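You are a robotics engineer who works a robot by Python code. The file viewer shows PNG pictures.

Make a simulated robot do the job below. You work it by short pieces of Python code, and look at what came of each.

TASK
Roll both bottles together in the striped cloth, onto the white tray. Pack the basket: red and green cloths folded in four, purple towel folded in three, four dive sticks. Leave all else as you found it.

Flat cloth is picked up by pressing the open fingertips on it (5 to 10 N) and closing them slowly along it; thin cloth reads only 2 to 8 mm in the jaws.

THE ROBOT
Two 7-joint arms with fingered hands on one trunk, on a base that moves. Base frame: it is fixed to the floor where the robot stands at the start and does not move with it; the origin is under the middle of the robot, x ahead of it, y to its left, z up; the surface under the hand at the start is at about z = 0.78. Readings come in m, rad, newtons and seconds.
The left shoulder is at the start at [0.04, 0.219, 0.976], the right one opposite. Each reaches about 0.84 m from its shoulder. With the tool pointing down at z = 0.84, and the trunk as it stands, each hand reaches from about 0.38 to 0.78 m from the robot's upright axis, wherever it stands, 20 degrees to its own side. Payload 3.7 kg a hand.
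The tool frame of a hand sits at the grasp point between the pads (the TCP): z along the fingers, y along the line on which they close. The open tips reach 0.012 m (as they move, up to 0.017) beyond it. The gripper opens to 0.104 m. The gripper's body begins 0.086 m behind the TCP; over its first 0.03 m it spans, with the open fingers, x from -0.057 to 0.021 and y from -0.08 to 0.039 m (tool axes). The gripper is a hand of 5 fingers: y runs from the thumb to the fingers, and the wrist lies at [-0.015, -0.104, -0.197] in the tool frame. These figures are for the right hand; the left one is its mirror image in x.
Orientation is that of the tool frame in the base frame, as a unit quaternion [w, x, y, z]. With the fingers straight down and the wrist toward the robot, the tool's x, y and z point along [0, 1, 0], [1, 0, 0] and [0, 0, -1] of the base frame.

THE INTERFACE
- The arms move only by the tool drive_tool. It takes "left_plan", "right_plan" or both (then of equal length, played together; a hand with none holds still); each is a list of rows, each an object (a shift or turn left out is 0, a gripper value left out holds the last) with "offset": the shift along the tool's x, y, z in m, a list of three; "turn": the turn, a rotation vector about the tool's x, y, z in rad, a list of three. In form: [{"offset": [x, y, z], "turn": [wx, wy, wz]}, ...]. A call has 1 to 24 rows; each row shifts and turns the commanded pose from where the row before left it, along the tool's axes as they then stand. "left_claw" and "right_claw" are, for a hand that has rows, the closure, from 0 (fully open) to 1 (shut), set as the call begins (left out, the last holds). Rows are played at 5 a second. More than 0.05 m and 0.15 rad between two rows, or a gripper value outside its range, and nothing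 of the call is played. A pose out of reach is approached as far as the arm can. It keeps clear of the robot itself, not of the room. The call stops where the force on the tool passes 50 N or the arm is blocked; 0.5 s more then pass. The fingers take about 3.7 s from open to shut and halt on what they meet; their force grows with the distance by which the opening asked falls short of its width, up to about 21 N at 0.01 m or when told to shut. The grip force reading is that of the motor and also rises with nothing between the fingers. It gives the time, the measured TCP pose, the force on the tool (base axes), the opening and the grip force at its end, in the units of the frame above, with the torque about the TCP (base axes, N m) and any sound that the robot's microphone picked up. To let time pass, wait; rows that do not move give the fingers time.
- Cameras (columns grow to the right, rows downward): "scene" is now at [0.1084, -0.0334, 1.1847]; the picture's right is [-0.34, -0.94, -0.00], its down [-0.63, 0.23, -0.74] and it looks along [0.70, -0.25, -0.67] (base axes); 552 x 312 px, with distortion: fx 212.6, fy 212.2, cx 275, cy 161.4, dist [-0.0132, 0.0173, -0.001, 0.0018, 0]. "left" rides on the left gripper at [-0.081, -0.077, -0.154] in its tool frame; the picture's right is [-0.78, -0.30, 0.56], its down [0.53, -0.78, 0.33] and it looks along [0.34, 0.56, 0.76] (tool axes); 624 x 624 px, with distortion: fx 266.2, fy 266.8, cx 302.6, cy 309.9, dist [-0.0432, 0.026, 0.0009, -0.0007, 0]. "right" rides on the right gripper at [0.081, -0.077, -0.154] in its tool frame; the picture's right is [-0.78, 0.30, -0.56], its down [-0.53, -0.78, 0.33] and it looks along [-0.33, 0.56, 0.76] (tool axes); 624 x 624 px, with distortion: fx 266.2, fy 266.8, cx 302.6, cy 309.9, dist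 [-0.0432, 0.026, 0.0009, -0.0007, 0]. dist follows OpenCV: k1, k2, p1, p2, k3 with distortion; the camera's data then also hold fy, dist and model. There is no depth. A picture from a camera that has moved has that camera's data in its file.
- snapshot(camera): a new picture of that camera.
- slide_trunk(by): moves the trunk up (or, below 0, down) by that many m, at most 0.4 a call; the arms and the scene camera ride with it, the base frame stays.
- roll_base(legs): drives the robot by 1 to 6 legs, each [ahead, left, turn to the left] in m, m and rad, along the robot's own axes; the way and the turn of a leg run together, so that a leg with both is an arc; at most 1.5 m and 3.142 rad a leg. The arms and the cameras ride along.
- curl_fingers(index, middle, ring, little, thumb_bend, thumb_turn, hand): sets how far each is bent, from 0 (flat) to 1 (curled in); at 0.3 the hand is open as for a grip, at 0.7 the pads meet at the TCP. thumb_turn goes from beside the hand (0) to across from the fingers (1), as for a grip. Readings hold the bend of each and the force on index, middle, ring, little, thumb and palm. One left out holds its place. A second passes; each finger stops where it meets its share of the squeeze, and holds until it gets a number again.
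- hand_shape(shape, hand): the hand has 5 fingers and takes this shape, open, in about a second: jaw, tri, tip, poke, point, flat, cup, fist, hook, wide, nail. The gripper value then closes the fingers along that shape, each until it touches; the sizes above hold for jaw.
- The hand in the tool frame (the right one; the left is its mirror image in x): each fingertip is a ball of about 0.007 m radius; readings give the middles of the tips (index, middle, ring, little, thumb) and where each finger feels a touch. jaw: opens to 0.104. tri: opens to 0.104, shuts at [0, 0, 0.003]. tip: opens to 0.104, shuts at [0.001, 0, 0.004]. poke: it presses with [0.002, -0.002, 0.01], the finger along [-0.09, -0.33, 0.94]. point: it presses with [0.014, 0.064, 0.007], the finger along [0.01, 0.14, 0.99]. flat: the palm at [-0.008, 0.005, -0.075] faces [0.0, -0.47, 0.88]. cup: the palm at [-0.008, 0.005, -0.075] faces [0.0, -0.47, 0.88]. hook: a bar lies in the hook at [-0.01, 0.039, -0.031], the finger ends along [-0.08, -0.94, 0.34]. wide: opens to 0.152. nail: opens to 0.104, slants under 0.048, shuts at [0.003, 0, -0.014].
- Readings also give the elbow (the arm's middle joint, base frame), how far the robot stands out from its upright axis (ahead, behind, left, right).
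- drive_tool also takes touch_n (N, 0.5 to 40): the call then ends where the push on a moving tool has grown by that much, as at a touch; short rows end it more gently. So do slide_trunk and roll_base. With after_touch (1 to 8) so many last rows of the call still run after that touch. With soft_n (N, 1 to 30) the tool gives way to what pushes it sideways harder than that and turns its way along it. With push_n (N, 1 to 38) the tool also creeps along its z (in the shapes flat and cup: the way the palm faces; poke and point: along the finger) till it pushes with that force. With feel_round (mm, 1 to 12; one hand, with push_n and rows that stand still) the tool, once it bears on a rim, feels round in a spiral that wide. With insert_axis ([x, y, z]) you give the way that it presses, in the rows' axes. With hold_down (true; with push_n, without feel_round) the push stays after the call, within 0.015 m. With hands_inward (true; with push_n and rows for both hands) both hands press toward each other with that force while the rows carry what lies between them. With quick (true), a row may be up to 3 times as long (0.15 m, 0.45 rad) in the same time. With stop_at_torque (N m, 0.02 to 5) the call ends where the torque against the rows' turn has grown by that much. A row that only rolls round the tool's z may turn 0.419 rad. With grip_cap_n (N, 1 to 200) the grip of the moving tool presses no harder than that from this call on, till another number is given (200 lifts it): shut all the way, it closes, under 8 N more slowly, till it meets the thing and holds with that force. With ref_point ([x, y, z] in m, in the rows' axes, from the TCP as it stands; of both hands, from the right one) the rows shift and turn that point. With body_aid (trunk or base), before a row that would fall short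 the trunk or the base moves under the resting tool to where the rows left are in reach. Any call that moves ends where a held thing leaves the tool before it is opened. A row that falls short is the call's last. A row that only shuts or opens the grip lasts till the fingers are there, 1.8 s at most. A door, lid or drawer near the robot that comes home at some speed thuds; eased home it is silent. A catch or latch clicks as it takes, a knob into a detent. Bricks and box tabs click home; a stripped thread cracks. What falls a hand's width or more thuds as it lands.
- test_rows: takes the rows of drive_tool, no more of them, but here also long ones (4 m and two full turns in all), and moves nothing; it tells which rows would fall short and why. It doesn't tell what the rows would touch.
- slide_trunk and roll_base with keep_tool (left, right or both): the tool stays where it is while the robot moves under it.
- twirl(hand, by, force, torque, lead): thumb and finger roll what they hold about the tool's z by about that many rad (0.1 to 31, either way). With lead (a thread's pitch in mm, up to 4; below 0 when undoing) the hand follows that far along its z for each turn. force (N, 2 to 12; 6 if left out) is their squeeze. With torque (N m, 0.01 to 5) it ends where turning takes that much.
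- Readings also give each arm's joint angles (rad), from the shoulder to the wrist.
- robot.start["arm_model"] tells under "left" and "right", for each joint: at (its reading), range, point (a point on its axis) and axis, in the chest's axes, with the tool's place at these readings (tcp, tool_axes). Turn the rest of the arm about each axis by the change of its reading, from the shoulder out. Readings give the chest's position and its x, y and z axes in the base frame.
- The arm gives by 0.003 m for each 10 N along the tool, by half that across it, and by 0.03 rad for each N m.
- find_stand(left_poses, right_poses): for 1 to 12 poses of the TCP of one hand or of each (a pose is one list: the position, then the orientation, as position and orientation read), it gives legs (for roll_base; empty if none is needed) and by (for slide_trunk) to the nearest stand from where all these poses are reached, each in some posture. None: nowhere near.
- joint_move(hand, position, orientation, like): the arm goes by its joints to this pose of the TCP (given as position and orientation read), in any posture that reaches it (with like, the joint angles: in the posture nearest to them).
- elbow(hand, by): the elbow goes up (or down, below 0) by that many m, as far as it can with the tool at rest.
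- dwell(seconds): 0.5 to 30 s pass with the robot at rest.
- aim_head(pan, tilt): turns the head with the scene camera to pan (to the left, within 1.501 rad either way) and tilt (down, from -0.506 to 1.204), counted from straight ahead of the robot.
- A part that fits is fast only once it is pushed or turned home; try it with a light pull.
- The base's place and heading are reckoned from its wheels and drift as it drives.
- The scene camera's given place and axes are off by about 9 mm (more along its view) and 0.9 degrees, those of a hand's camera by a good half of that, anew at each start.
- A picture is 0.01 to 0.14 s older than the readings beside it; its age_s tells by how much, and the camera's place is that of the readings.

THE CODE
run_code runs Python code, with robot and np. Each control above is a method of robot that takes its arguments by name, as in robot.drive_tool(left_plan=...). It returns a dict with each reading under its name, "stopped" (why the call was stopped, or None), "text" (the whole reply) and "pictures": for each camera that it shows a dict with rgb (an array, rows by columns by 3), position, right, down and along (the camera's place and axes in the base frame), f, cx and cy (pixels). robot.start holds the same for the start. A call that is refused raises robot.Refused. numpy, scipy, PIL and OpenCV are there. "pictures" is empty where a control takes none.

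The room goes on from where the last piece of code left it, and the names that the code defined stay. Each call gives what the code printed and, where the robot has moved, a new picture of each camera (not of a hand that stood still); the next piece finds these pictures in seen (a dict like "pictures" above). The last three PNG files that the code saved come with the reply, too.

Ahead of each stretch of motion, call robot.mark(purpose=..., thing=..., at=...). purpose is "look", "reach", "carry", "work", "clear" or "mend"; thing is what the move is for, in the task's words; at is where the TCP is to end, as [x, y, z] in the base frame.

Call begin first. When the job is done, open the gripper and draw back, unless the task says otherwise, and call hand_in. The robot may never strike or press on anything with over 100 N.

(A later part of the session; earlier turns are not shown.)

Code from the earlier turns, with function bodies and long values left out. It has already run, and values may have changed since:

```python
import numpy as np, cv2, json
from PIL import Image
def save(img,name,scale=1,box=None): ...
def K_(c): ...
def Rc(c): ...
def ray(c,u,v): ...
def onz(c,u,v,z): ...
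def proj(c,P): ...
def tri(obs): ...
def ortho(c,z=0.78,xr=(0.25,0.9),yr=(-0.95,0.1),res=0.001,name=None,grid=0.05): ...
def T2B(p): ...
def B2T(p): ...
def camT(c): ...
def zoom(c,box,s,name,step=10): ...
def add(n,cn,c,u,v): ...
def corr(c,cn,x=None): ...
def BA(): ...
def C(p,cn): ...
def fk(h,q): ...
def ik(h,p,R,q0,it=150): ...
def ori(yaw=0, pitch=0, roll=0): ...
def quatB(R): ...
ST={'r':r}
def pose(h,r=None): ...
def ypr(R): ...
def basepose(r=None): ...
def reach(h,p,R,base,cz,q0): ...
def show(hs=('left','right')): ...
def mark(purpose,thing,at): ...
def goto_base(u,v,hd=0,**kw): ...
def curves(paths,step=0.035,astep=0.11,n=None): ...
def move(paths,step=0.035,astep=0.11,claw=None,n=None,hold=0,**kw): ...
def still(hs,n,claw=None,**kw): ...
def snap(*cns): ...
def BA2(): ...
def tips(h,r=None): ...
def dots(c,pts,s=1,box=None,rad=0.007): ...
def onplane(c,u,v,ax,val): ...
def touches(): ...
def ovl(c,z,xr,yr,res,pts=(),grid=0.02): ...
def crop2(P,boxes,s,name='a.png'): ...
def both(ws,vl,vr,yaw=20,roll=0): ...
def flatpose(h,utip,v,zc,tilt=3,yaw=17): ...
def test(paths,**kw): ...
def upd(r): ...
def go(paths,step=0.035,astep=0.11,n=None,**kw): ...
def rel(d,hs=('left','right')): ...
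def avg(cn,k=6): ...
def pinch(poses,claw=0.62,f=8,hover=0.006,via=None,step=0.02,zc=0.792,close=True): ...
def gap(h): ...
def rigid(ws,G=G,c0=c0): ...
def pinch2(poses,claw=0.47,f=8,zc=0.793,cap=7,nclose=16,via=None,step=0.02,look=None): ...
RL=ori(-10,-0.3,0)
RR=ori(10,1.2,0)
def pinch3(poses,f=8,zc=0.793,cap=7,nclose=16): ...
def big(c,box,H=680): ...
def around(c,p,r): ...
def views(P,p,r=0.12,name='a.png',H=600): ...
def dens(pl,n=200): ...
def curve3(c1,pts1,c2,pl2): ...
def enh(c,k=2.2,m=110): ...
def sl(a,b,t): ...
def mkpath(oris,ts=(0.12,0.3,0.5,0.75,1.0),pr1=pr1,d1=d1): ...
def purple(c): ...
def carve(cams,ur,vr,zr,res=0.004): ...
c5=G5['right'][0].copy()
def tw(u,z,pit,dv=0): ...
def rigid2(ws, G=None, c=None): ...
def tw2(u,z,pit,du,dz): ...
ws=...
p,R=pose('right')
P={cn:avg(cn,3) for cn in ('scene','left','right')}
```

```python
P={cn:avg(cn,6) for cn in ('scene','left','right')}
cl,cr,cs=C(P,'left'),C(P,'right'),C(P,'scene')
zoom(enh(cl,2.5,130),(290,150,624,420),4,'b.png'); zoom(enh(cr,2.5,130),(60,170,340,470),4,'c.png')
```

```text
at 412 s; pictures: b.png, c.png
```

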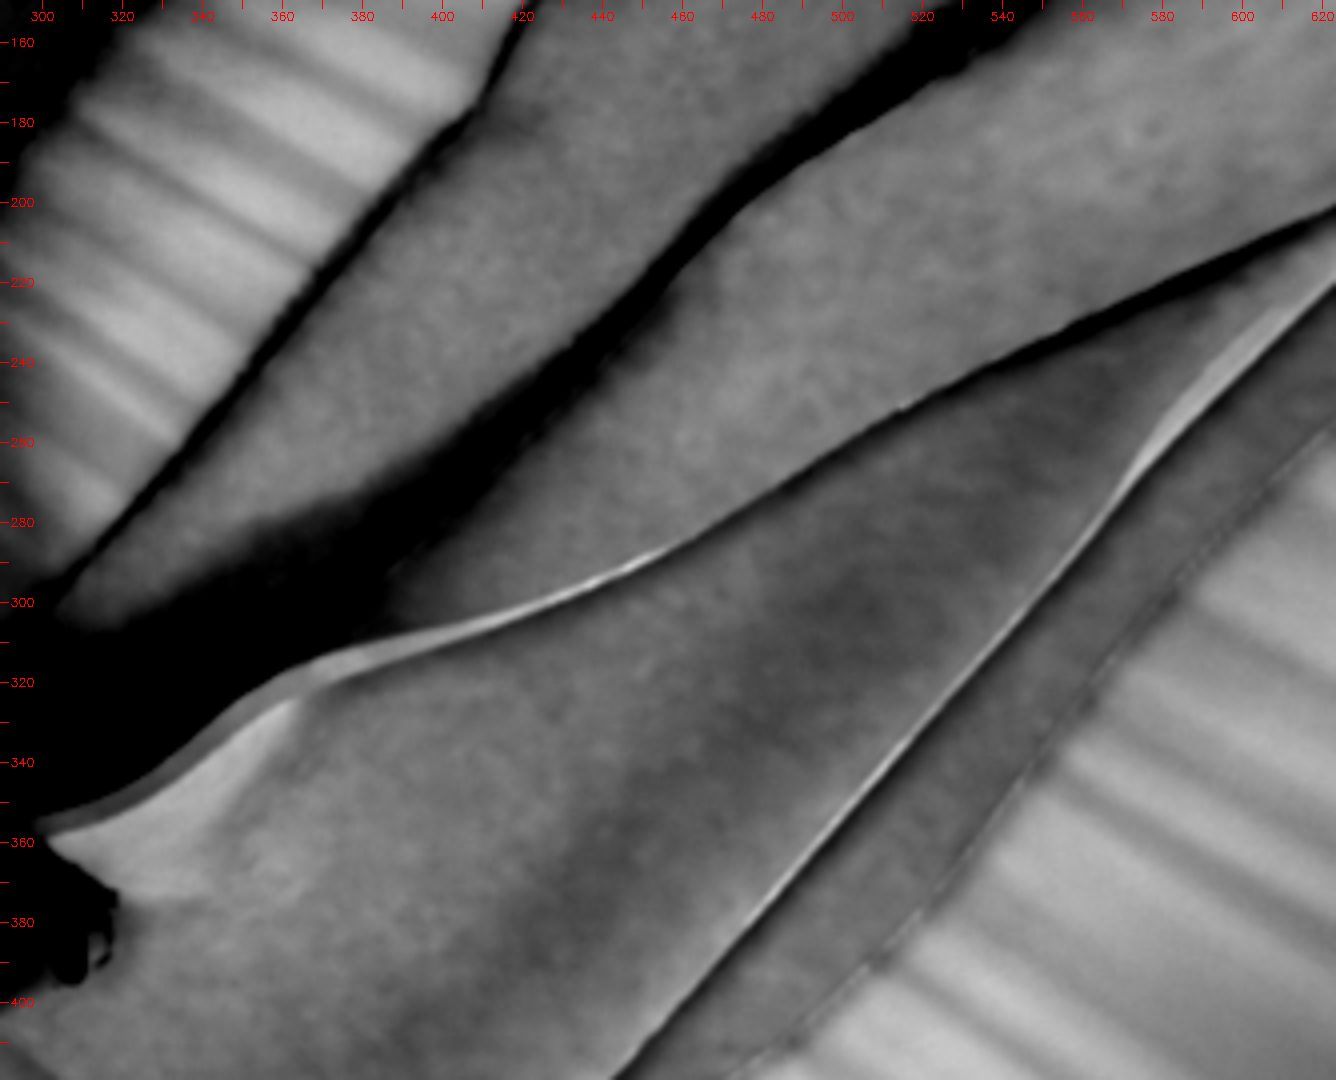

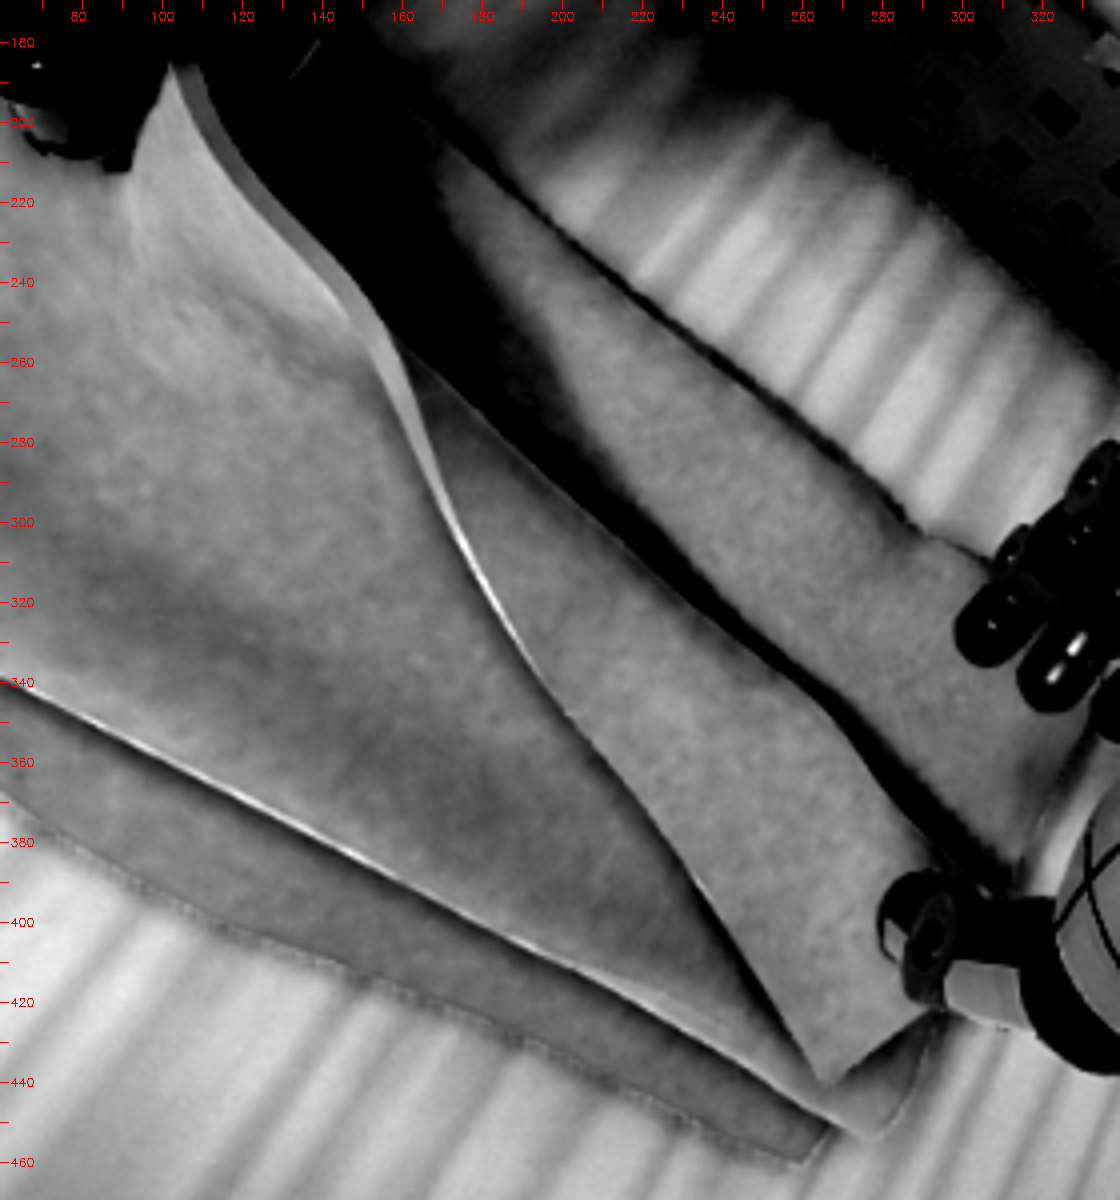

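```python
def orthof(c,z,xr,yr,res):
    xs=np.arange(xr[1],xr[0],-res); ys=np.arange(yr[1],yr[0],-res); X,Y=np.meshgrid(xs,ys,indexing='ij')
    uv=proj(c,np.stack([X.ravel(),Y.ravel(),np.full(X.size,z)],1)).reshape(X.shape+(2,)).astype(np.float32)
    g=np.asarray(c['rgb'],np.float32).mean(2); return cv2.remap(g,uv[...,0],uv[...,1],cv2.INTER_CUBIC),xs,ys
def sweep(c1,c2,xr,yr,zs,res=0.0007,w=7):
    S=[]
    for z in zs:
        a,xs,ys=orthof(c1,z,xr,yr,res); b,_,_=orthof(c2,z,xr,yr,res)
        G_=lambda x,s: cv2.GaussianBlur(x,(0,0),s)
        a=G_(a,0.8)-G_(a,3); b=G_(b,0.8)-G_(b,3)
        a=np.clip(a,-3,3); b=np.clip(b,-3,3)
        S.append(G_(a*b,w)/np.sqrt(G_(a*a,w)*G_(b*b,w)+1e-6))
    S=np.array(S); return np.array(zs)[S.argmax(0)],S.max(0),xs,ys
Z,Q,xs,ys=sweep(cl,cr,(0.48,0.66),(-0.46,-0.18),np.arange(0.772,0.845,0.001))
us=np.arange(0.64,0.485,-0.01); vs=np.arange(-0.22,-0.45,-0.02)
print('      '+' '.join('%5.2f'%v for v in vs))
for u in us:
    i=np.abs(xs-u).argmin(); print('%.2f  '%u+' '.join(('%5d'%round((Z[i,np.abs(ys-v).argmin()]-0.776)*1000) if Q[i,np.abs(ys-v).argmin()]>0.45 else '    .') for v in vs))
E=curve3(cr,[(146,245),(160,268),(172,298),(192,335),(220,372),(245,408)],cl,[(302,357),(330,342),(366,318),(410,306),(455,288),(515,251),(570,228),(624,201)])
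print(tri([(cr,266,440),(cs,309,186)]))
```

```text
-0.22 -0.24 -0.26 -0.28 -0.30 -0.32 -0.34 -0.36 -0.38 -0.40 -0.42 -0.44
0.64     68     8     7     4     3     0    -3    -4    -3    -4     .     .
0.63     68    11     9     8    66    10    10     9     .     .     .     .
0.62     68    10     8    11    11    10    10    11     7     .     .     .
0.61     48    12    32    11     8     8     8     7     6     .     .     .
0.60     49    45    19    59     7     4     3     4    67     4     .     .
0.59     40    48    40    29    16    10     5     1    -2    -4     0    10
0.58     30    21    42    38    16    16     1     6     4    -4    -2    -2
0.57     20    15    12    59    35    27    21    17    16    47     5     .
0.56     14    11    10    10     9    -4    20    17    15    51    37     .
0.55     13    12    10    11    10     8    -4    -4    16    20     .     .
0.54     17    11    12    10     9    10     6    -4    -4    21     .     .
0.53     17    12    14    12    12    11    10    11    -4    -4     .     .
0.52     20    19    16    14    17    16    17    16    15    -4     .     .
0.51      .    17    16    15    15    12    13    11     8     5    -3     .
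0.50      .     9     9     9    10     9     9     8     5     1     .     .
0.49      .     5     8     6     2     3     2     0    -2     .     .     .
(146, 245) [ 0.5658 -0.2771  0.9053] 0.0
(160, 268) [ 0.5766 -0.2744  0.828 ] 0.0
(172, 298) [ 0.5683 -0.2913  0.799 ] 0.0003
(192, 335) [ 0.5627 -0.328   0.6602] 0.0
(220, 372) [ 0.5402 -0.3688  0.7467] 0.0
(245, 408) [ 0.5246 -0.3944  0.799 ] 0.0
(array([ 0.5117, -0.4224,  0.8108]), [0.000878770755068705, 0.0008787707550687915])
at 412 s; pictures: none, as the robot has not moved
```

```python
mark('work','purple towel, fold in three',[0.60,-0.41,0.812])
still(['left'],3,claw=0.86,grip_cap_n=200)
print(gap('left'),ST['r']['left_width'])
pa={'left':[([0.598,-0.31,0.812],ori(-20,-17,-6))],'right':[([0.565,-0.50,0.87],ori(4,-8,0))]}
go(pa,step=0.012)
show(); print(gap('left'))
P={cn:avg(cn,3) for cn in ('scene','left','right')}
views(P,np.array([0.57,-0.33,0.80]),0.14,H=600)
```

```text
0.0304 0.0141
left [ 0.5983 -0.3101  0.8122] [-20.1 -17.1  -6.1] F [ 0.3  0.4 -0.2] w 0.0141 g 0.0 ff [0.1, 0.1, 0.0, 0.0, 0.0, 0.0] q [1.48, -0.068, -1.965, 1.197, 1.342, -0.911, 1.115] el [ 0.47 -0.01  1.14]
right [ 0.5649 -0.5004  0.8701] [ 4.  -8.2 -0.1] F [-0.3  0.3 -0.1] w 0.0409 g 0.0 ff [0.1, 0.0, 0.0, 0.0, 0.0, 0.0] q [1.471, 1.253, -1.782, 2.002, 1.011, -0.948, 0.878] el [ 0.27 -0.7   1.16]
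base [ 0.1172 -0.1851  0.0003] chest z 1.1778 t 415.6 out [0.56, 0.33, 0.27, 0.59]
0.0304
at 416 s; pictures: scene, right, left, a.png
```

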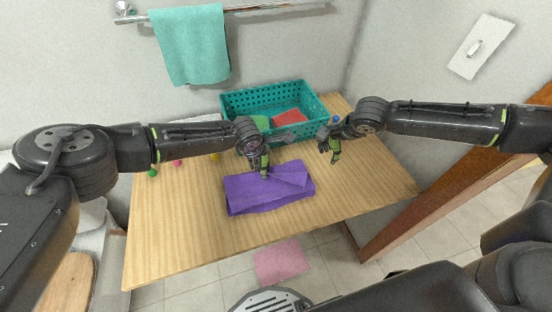

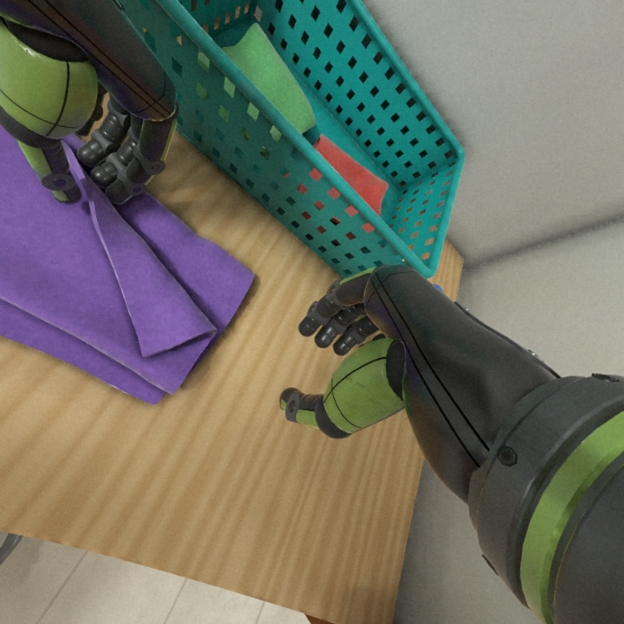

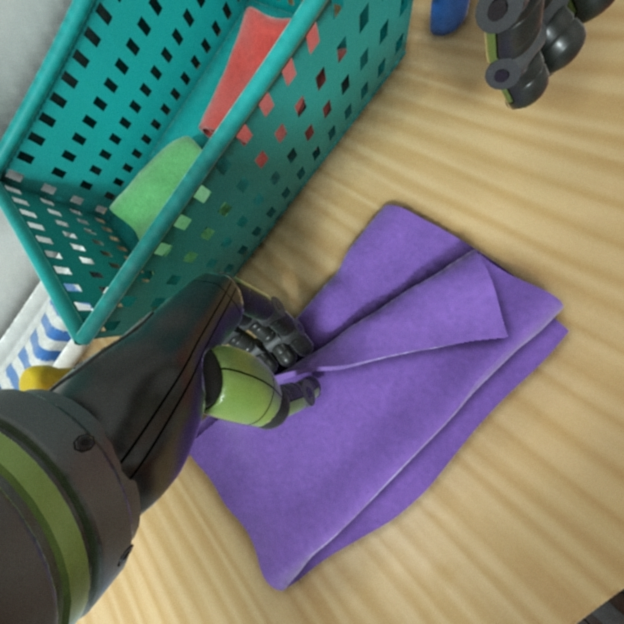

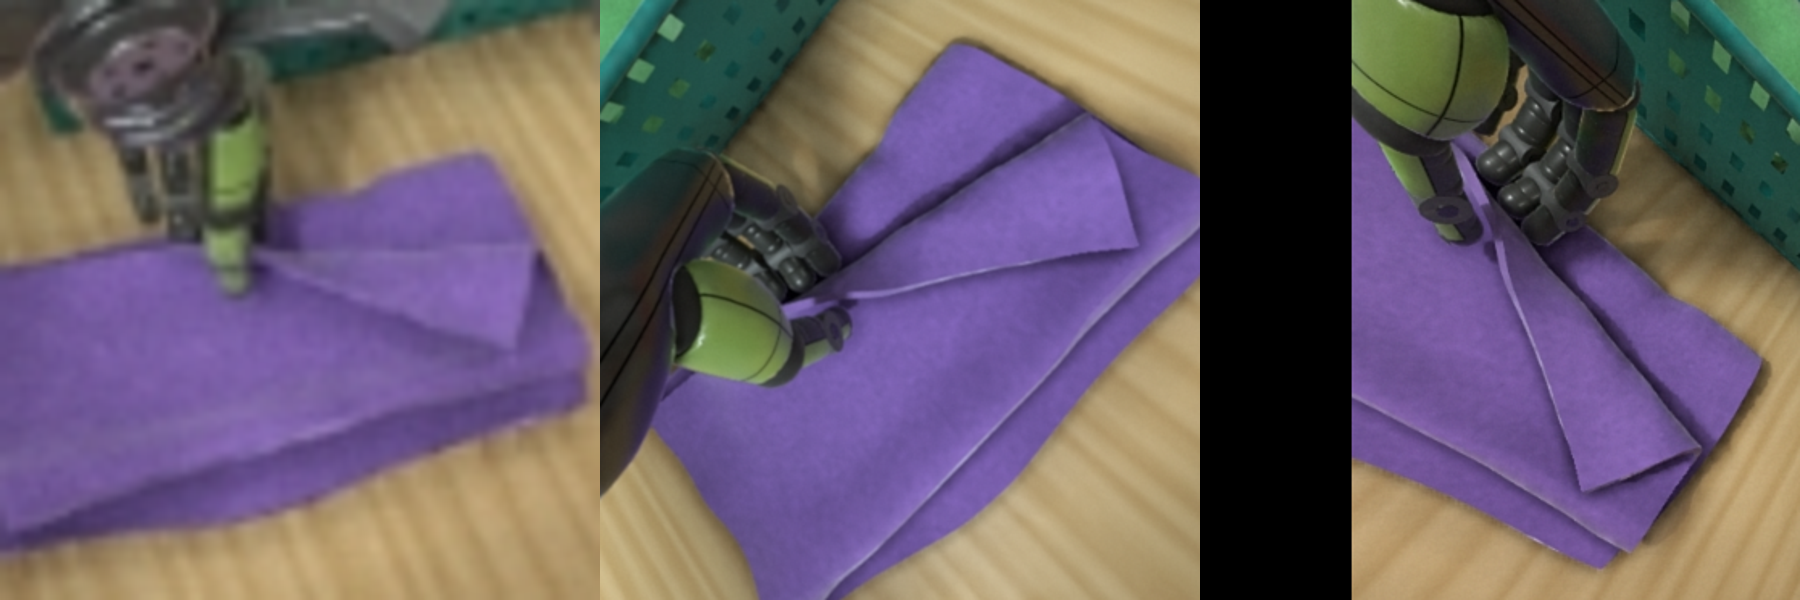

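```python
pa={'left':[([0.60,-0.37,0.812],ori(-18,-14,-6)),([0.608,-0.41,0.812],ori(-16,-11,-6))],'right':[([0.56,-0.555,0.873],ori(4,-4,0)),([0.555,-0.595,0.875],ori(2,-2,0))]}
go(pa,step=0.012)
show(); print(gap('left'))
P={cn:avg(cn,3) for cn in ('scene','left','right')}
views(P,np.array([0.58,-0.36,0.80]),0.14,H=600)
```

```text
left [ 0.6083 -0.4106  0.8113] [-15.8 -11.   -5.9] F [ 0.3  0.2 -0.1] w 0.0141 g 0.1 ff [0.0, 0.0, 0.0, 0.1, 0.1, 0.0] q [1.255, -0.354, -1.676, 0.812, 0.988, -1.045, 1.1] el [ 0.43 -0.1   1.09]
right [ 0.5556 -0.594   0.8747] [ 2.1 -1.8  0.2] F [ 0.  -0.1  0.1] w 0.0409 g 0.2 ff [0.0, 0.1, 0.1, 0.0, 0.0, 0.1] q [1.454, 1.494, -1.789, 1.948, 1.058, -0.73, 0.654] el [ 0.2  -0.72  1.17]
base [ 0.1172 -0.1851  0.0003] chest z 1.1776 t 418.0 out [0.56, 0.33, 0.28, 0.6]
0.0304
at 418 s; pictures: scene, right, left, a.png
```

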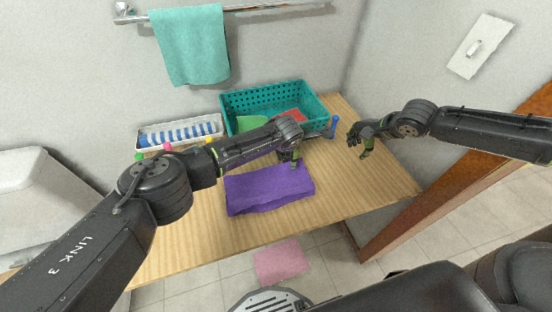

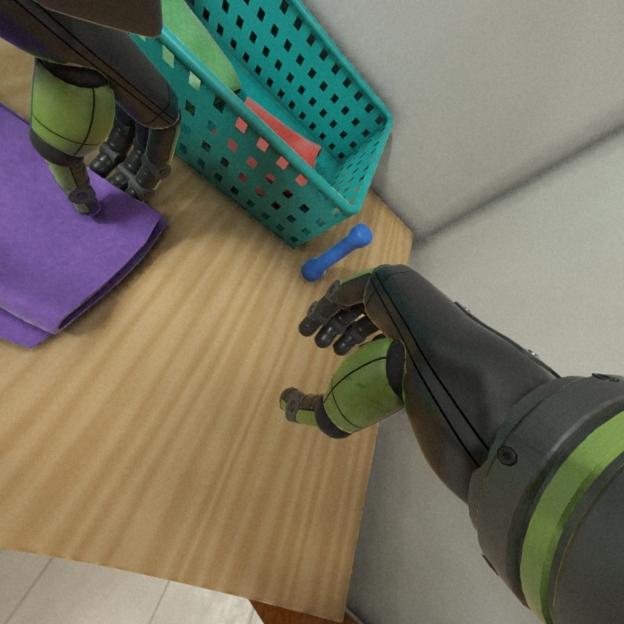

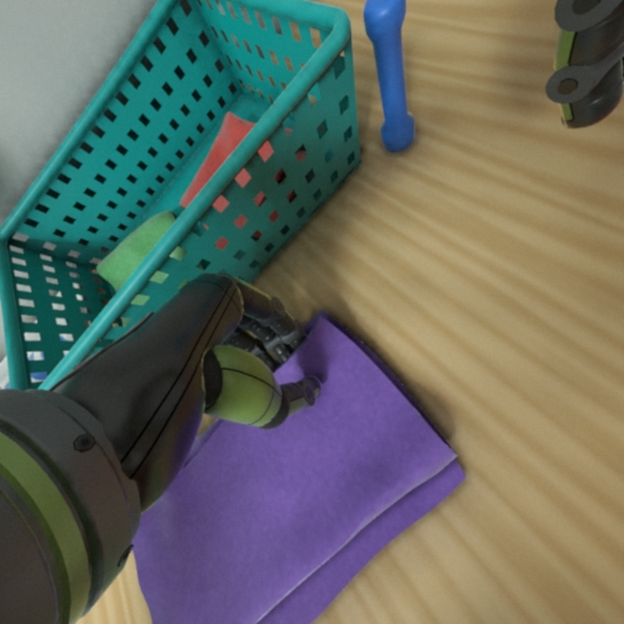

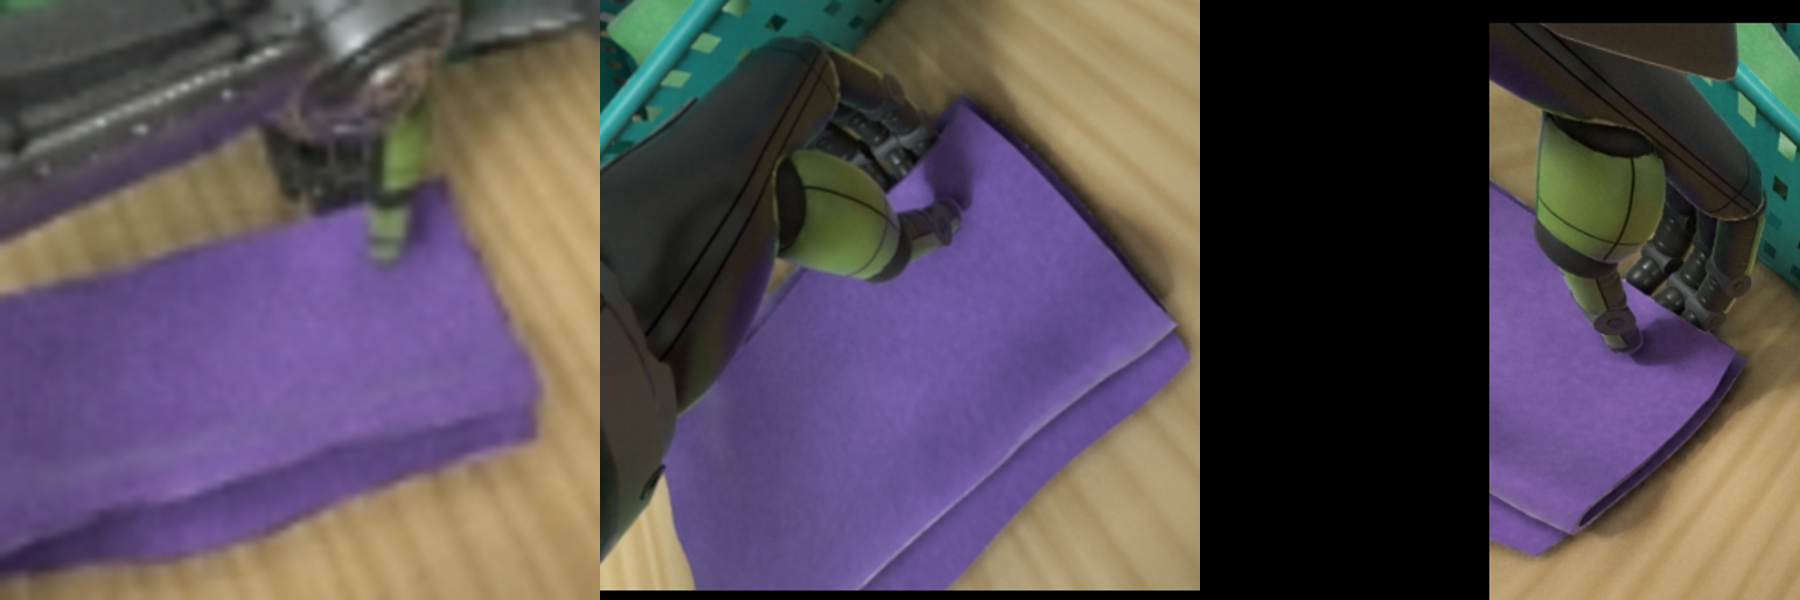

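```python
qL=ST['r']['left_joint angles']; qR=ST['r']['right_joint angles']
for base in [(0.117,-0.185,0),(0.125,-0.185,-12),(0.125,-0.22,-10),(0.125,-0.26,-6),(0.125,-0.24,-10),(0.125,-0.21,-14)]:
  for cz in (1.177,1.08):
    o=[]
    for h,vv,yw,q0 in (('left',-0.315,-10,qL),('right',-0.499,10,qR)):
        best=None
        for u in np.arange(0.90,0.70,-0.005):
            q,e,el,wr=reach(h,[u,vv,0.835],ori(yw,6,0),base,cz,q0)
            if e<0.001 and q[3]>0.3: best=round(float(u),3); break
        o.append(best)
    els=[reach('right',p,ori(10,pt,0),base,cz,qR)[2].round(2) for p,pt in (([0.587,-0.397,0.8],0),([0.62,-0.499,0.95],-5),([0.70,-0.499,0.94],-10))]
    print(base,cz,o,els)
```

```text
(0.117, -0.185, 0) 1.177 [0.77, 0.845] [array([ 0.34, -0.65,  1.12]), array([ 0.29, -0.69,  1.18]), array([ 0.37, -0.64,  1.18])]
(0.117, -0.185, 0) 1.08 [0.79, 0.865] [array([ 0.33, -0.67,  1.06]), array([ 0.29, -0.69,  1.11]), array([ 0.37, -0.64,  1.12])]
(0.125, -0.185, -12) 1.177 [0.83, 0.81] [array([ 0.32, -0.64,  1.11]), array([ 0.28, -0.68,  1.18]), array([ 0.36, -0.62,  1.18])]
(0.125, -0.185, -12) 1.08 [0.855, 0.83] [array([ 0.31, -0.66,  1.06]), array([ 0.28, -0.67,  1.12]), array([ 0.36, -0.61,  1.12])]
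(0.125, -0.22, -10) 1.177 [0.845, 0.825] [array([ 0.34, -0.66,  1.1 ]), array([ 0.3 , -0.7 ,  1.18]), array([ 0.37, -0.65,  1.18])]
(0.125, -0.22, -10) 1.08 [0.865, 0.84] [array([ 0.34, -0.68,  1.05]), array([ 0.3 , -0.7 ,  1.12]), array([ 0.37, -0.64,  1.12])]
(0.125, -0.26, -6) 1.177 [0.845, 0.845] [array([ 0.37, -0.68,  1.1 ]), array([ 0.33, -0.74,  1.18]), array([ 0.39, -0.68,  1.18])]
(0.125, -0.26, -6) 1.08 [0.865, 0.86] [array([ 0.37, -0.7 ,  1.05]), array([ 0.33, -0.73,  1.12]), array([ 0.39, -0.68,  1.12])]
(0.125, -0.24, -10) 1.177 [0.855, 0.825] [array([ 0.35, -0.67,  1.1 ]), array([ 0.31, -0.72,  1.18]), array([ 0.37, -0.66,  1.18])]
(0.125, -0.24, -10) 1.08 [0.87, 0.845] [array([ 0.35, -0.68,  1.05]), array([ 0.31, -0.72,  1.12]), array([ 0.37, -0.66,  1.12])]
(0.125, -0.21, -14) 1.177 [0.855, 0.805] [array([ 0.32, -0.65,  1.1 ]), array([ 0.29, -0.69,  1.18]), array([ 0.36, -0.63,  1.18])]
(0.125, -0.21, -14) 1.08 [0.875, 0.825] [array([ 0.32, -0.67,  1.05]), array([ 0.29, -0.69,  1.12]), array([ 0.36, -0.62,  1.12])]
at 418 s; pictures: none, as the robot has not moved
```

```python
mark('clear','purple towel',[0.618,-0.41,0.85])
go({'left':[([0.619,-0.41,0.817],ori(-15,-7,-5)),([0.62,-0.405,0.85],ori(-13,-3,-3))]},step=[0.007,0.014])
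P1=snap('scene','left')
mark('reach','purple towel',[0.59,-0.397,0.805])
go({'left':[([0.605,-0.33,0.895],ori(-11,0,0)),([0.59,-0.213,0.92],RL)],'right':[([0.57,-0.52,0.90],ori(6,0,0)),([0.59,-0.397,0.92],RR)]},step=0.035,claw=0.52)
upd(robot.slide_trunk(by=-0.095))
show()
P={cn:avg(cn,4) for cn in ('scene','left','right')}
tp=np.vstack([tips('left'),tips('right')])
Image.fromarray(np.hstack([ovl(C(P,h),0.788,(0.44,0.70),(-0.48,-0.13),0.0006,tp) for h in ('left','right','scene')])).save('b.png')
views(P1,np.array([0.57,-0.33,0.79]),0.17,H=500)
```

```text
left [ 0.5894 -0.2132  0.8252] [-10.1  -0.3  -0.1] F [ 0.1  0.  -0.1] w 0.0486 g 0.0 ff [0.0, 0.0, 0.1, 0.0, 0.0, 0.0] q [1.377, 0.316, -1.548, 1.854, 0.754, -1.454, 1.393] el [0.46 0.11 1.02]
right [ 0.59   -0.3967  0.8252] [9.8 1.1 0. ] F [-0.4  0.1 -0.5] w 0.0497 g 0.0 ff [0.0, 0.0, 0.0, 0.1, 0.0, 0.1] q [1.534, 1.061, -1.745, 2.119, 0.846, -1.037, 1.114] el [ 0.33 -0.67  1.07]
base [ 0.1172 -0.1851  0.0003] chest z 1.0817 t 423.5 out [0.54, 0.39, 0.35, 0.56]
at 423 s; pictures: scene, right, left, b.png, a.png
```

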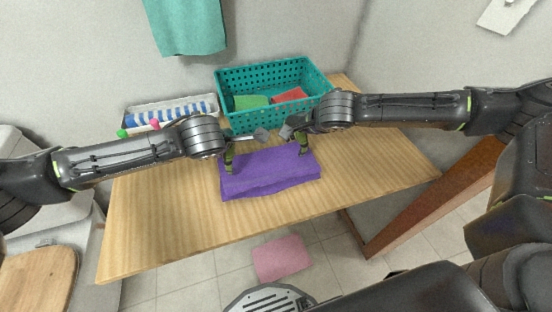

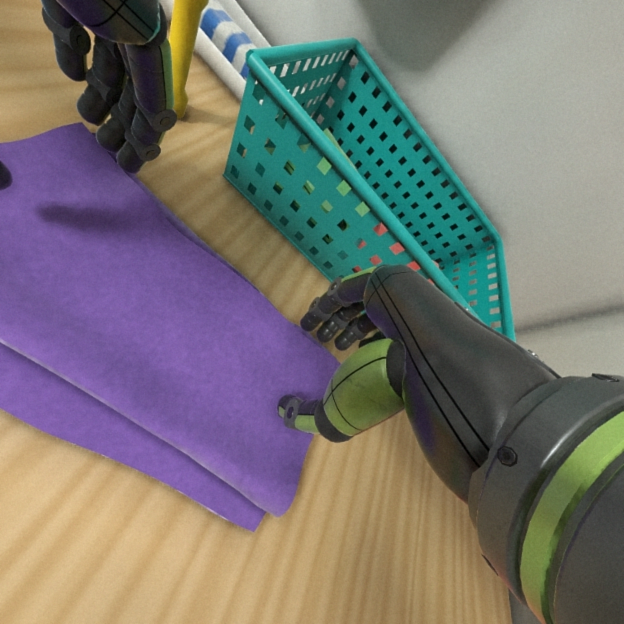

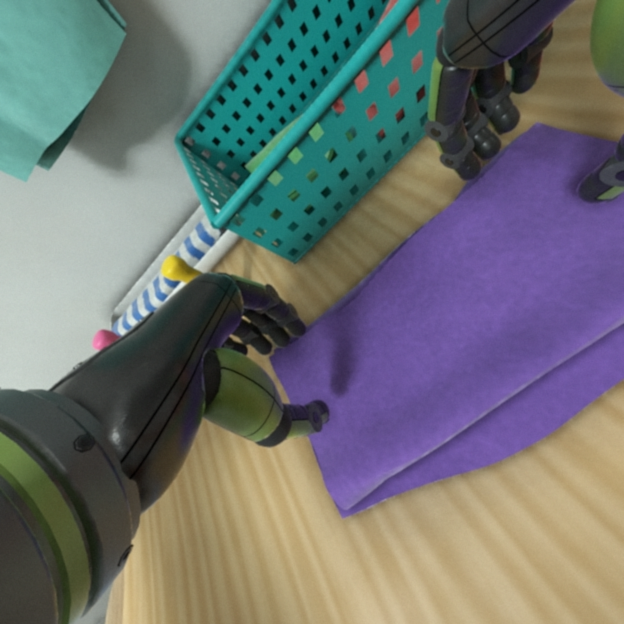

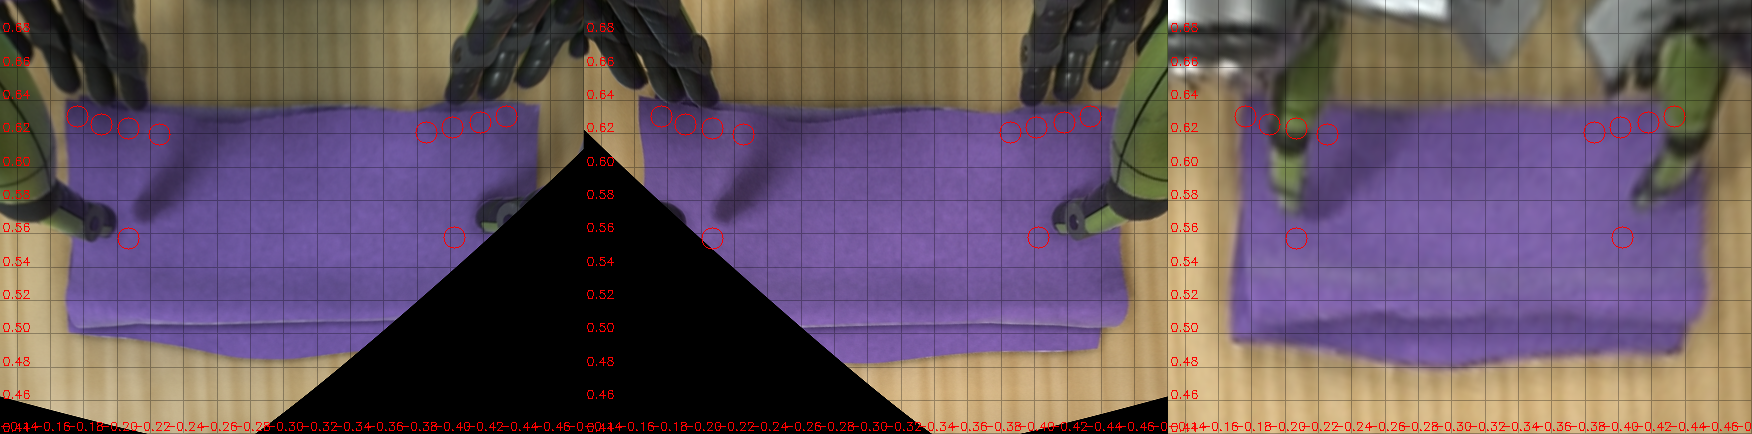

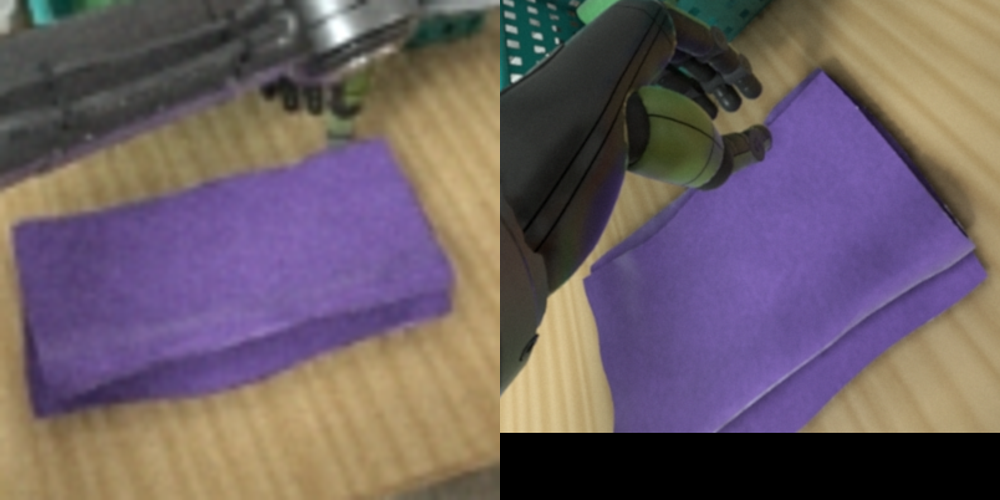

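```python
mark('work','purple towel',[0.585,-0.398,0.802])
pinch3({'left':(0.585,-0.214,RL),'right':(0.585,-0.398,RR)},zc=0.802,f=8,nclose=15)
P={cn:avg(cn,3) for cn in ('scene','left','right')}
tp=np.vstack([tips('left'),tips('right')])
Image.fromarray(np.hstack([ovl(C(P,h),0.788,(0.44,0.70),(-0.48,-0.13),0.0006,tp) for h in ('left','right','scene')])).save('b.png')
```

```text
left pressed [ 0.5854 -0.2145  0.7988] [-0.8  1.4  7. ] 0.0506
right pressed [ 0.5852 -0.3977  0.8002] [-0.8 -0.7  8. ] 0.0486
left closed [ 0.5853 -0.2156  0.7998] [-0.4 -1.7  8.3] w 0.0042 g 6.8 gap 0.027
right closed [ 0.5858 -0.397   0.8007] [0.7 1.  8.4] w 0.0007 g 6.9 gap 0.0241
at 431 s; pictures: scene, right, left, b.png
```

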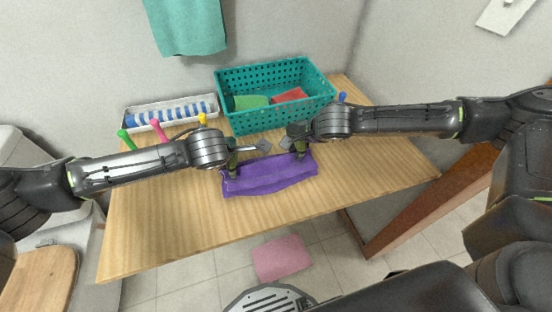

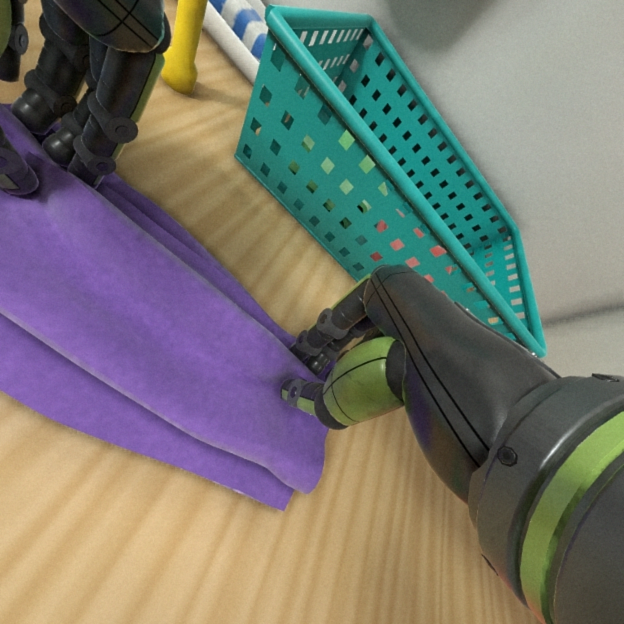

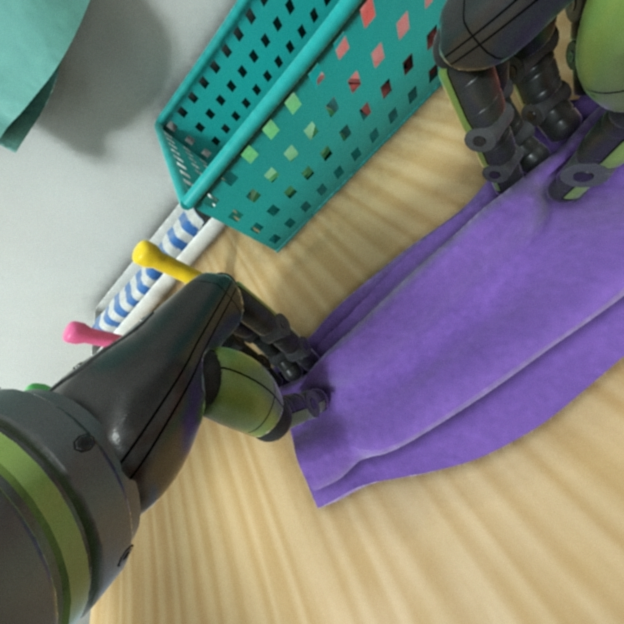

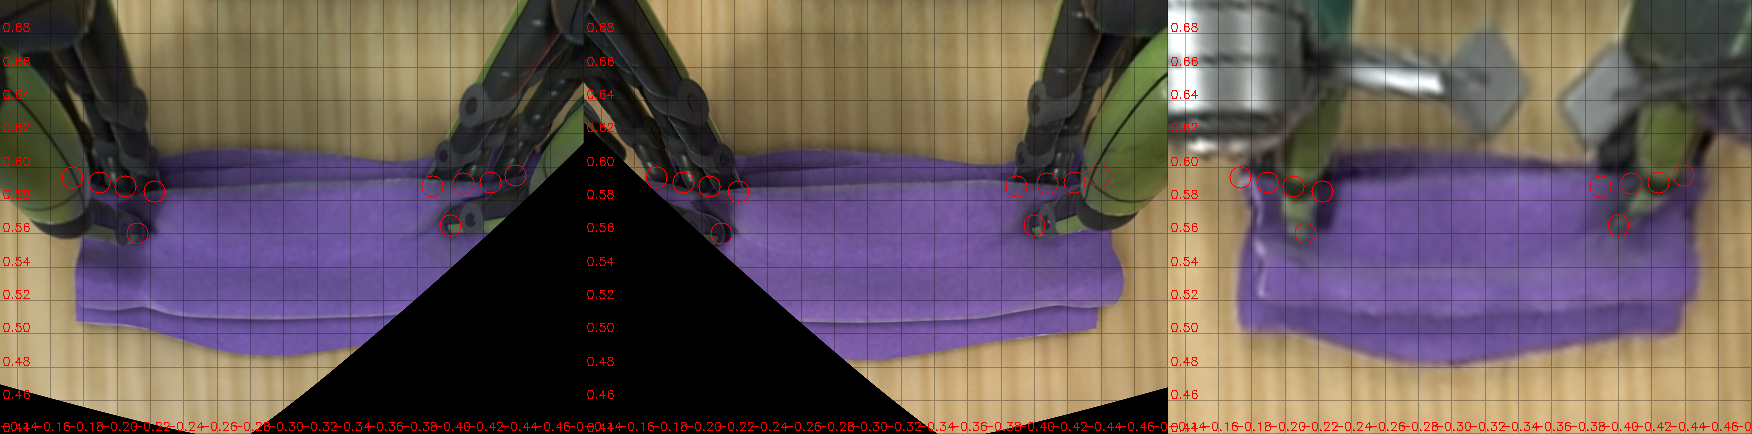

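```python
mark('carry','purple towel',[0.845,-0.499,0.835])
go(rel([[0,0,0.03],[0.0,0,0.075]]),step=[0.01,0.016],grip_cap_n=13)
print(gap('left'),gap('right'))
P1=snap()
views(P1,np.array([0.57,-0.305,0.83]),0.16,H=500,name='b.png')
if min(gap('left'),gap('right'))>0.018:
    go(rel([[0.02,-0.005,0.085]]),step=0.022)
show(); print(gap('left'),gap('right'))
P={cn:avg(cn,2) for cn in ('scene','left','right')}
views(P,np.array([0.59,-0.305,0.91]),0.17,H=600)
```

```text
0.0243 0.0231
left [ 0.6053 -0.2194  0.9554] [-10.   -0.3  -0.1] F [ 0.2 -1.5 -0.2] w 0.0 g 13.1 ff [0.0, 0.0, 0.1, 0.0, 0.0, 0.0] q [1.587, 0.269, -1.356, 1.773, 1.009, -1.602, 1.258] el [0.47 0.1  1.09]
right [ 0.6051 -0.4029  0.9564] [10.   1.3 -0.2] F [-0.5  1.4 -0.8] w 0.0 g 12.8 ff [0.0, 0.0, 0.0, 0.0, 0.0, 0.1] q [1.787, 1.051, -1.587, 2.056, 1.23, -1.236, 0.901] el [ 0.33 -0.67  1.12]
base [ 0.1172 -0.1851  0.0003] chest z 1.0821 t 434.9 out [0.54, 0.39, 0.34, 0.55]
0.0243 0.0231
at 435 s; pictures: scene, right, left, b.png, a.png
```

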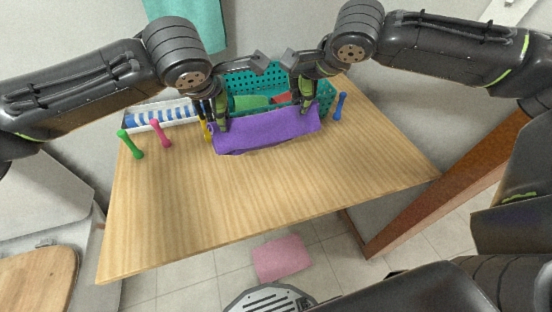

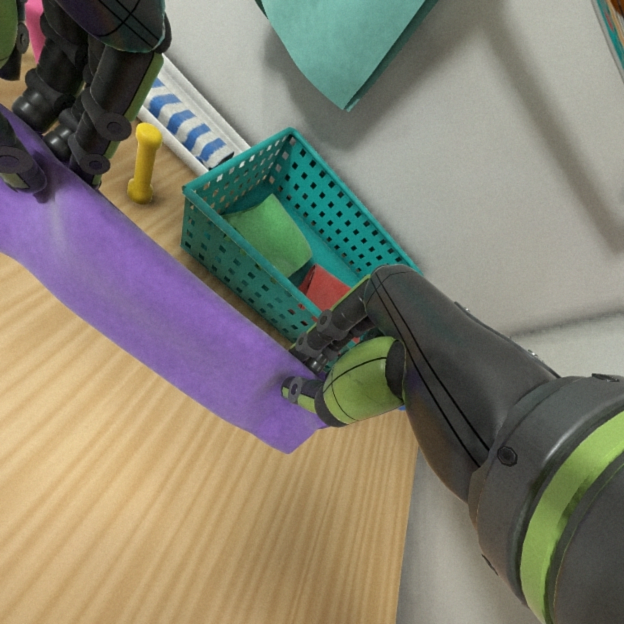

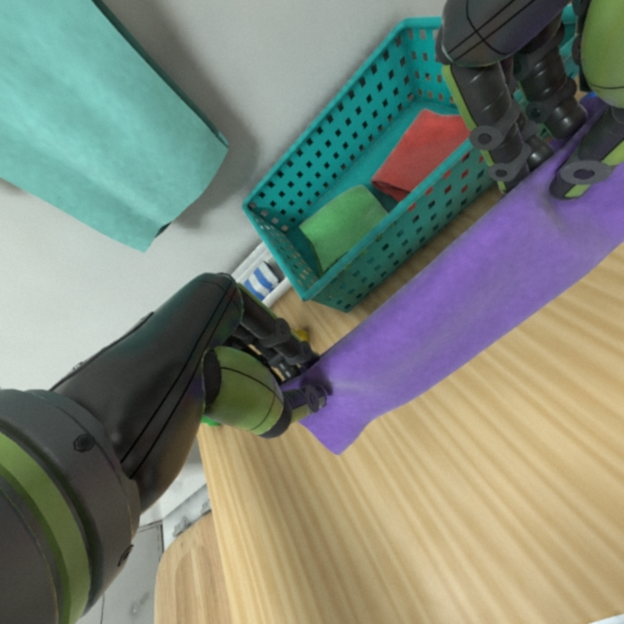

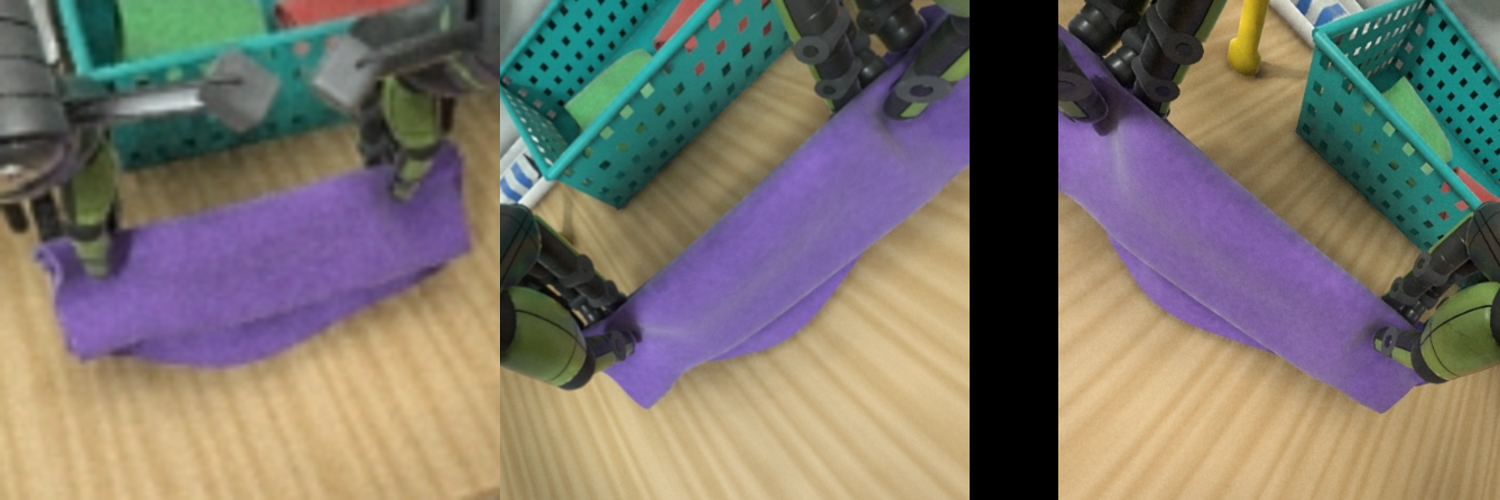

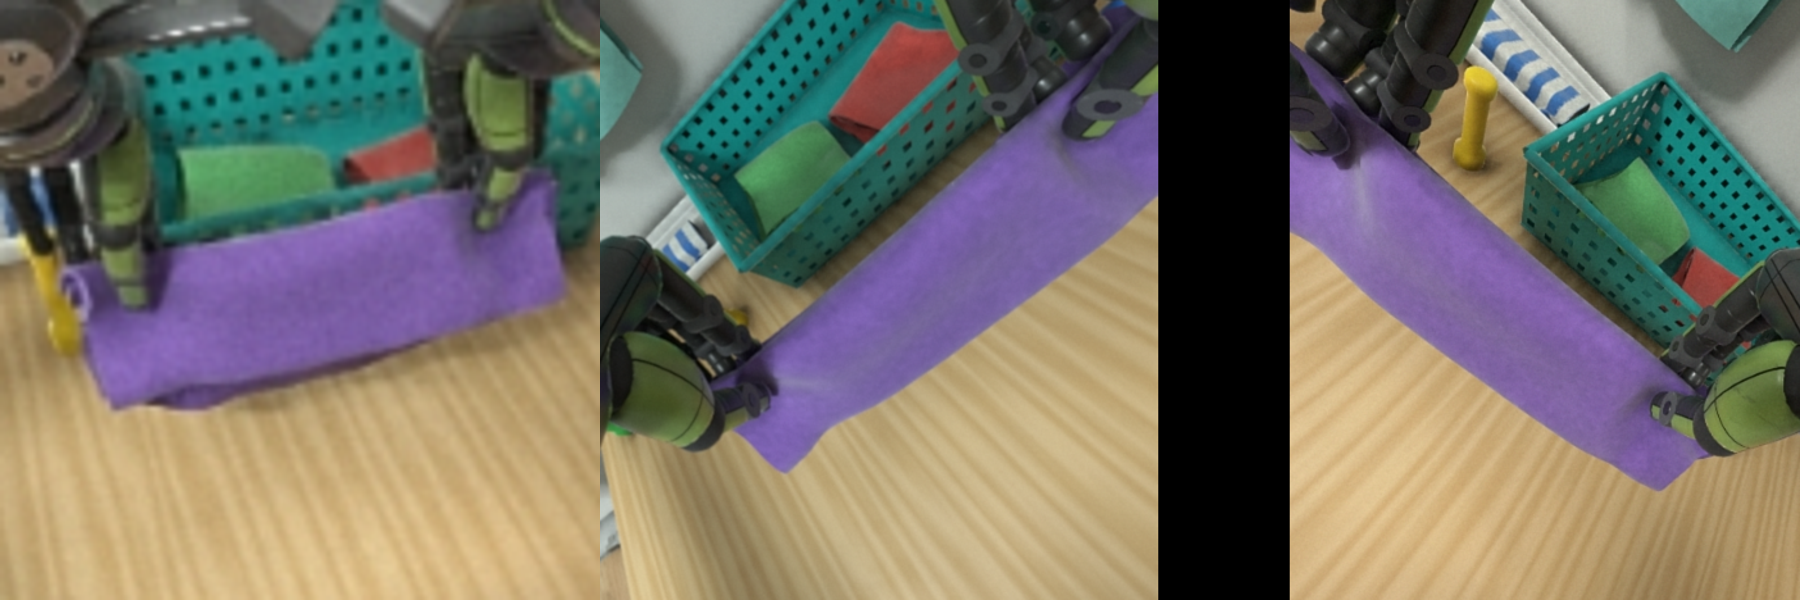

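```python
G6={h:pose(h) for h in ('left','right')}; c6=(G6['left'][0]+G6['right'][0])/2
goto_base(0.127,-0.215,-9)
show()
P={cn:avg(cn,2) for cn in ('scene','left','right')}
Image.fromarray(np.hstack([ovl(C(P,h),0.886,(0.66,1.0),(-0.64,-0.18),0.0008) for h in ('left','right','scene')])).save('b.png')
vb=-0.407
wsA=[([0.66,vb,0.952],0,-8),([0.72,vb,0.935],0,-13),([0.755,vb,0.912],0,-13)]
wsB=[([0.78,vb,0.886],0,-9),([0.812,vb,0.858],0,-1),([0.845,vb,0.84],0,8)]
print(test(rigid(wsA+wsB,G6,c6),step=0.025))
```

```text
left [ 0.6041 -0.3244  0.9552] [-18.9  -0.3   0. ] F [ 0.5 -1.1 -0.3] w 0.0 g 13.4 ff [0.0, 0.0, 0.1, 0.0, 0.0, 0.1] q [1.587, 0.271, -1.356, 1.777, 1.007, -1.604, 1.262] el [0.52 0.01 1.09]
right [ 0.5758 -0.506   0.956 ] [1.4 1.1 0. ] F [ 0.9  1.2 -0.6] w 0.0 g 12.9 ff [0.1, 0.0, 0.1, 0.0, 0.1, 0.0] q [1.785, 1.054, -1.585, 2.053, 1.239, -1.229, 0.89] el [ 0.26 -0.73  1.12]
base [ 0.1272 -0.2185 -8.9379] chest z 1.0822 t 437.7 out [0.54, 0.39, 0.34, 0.55]
True
at 438 s; pictures: scene, right, left, b.png
```

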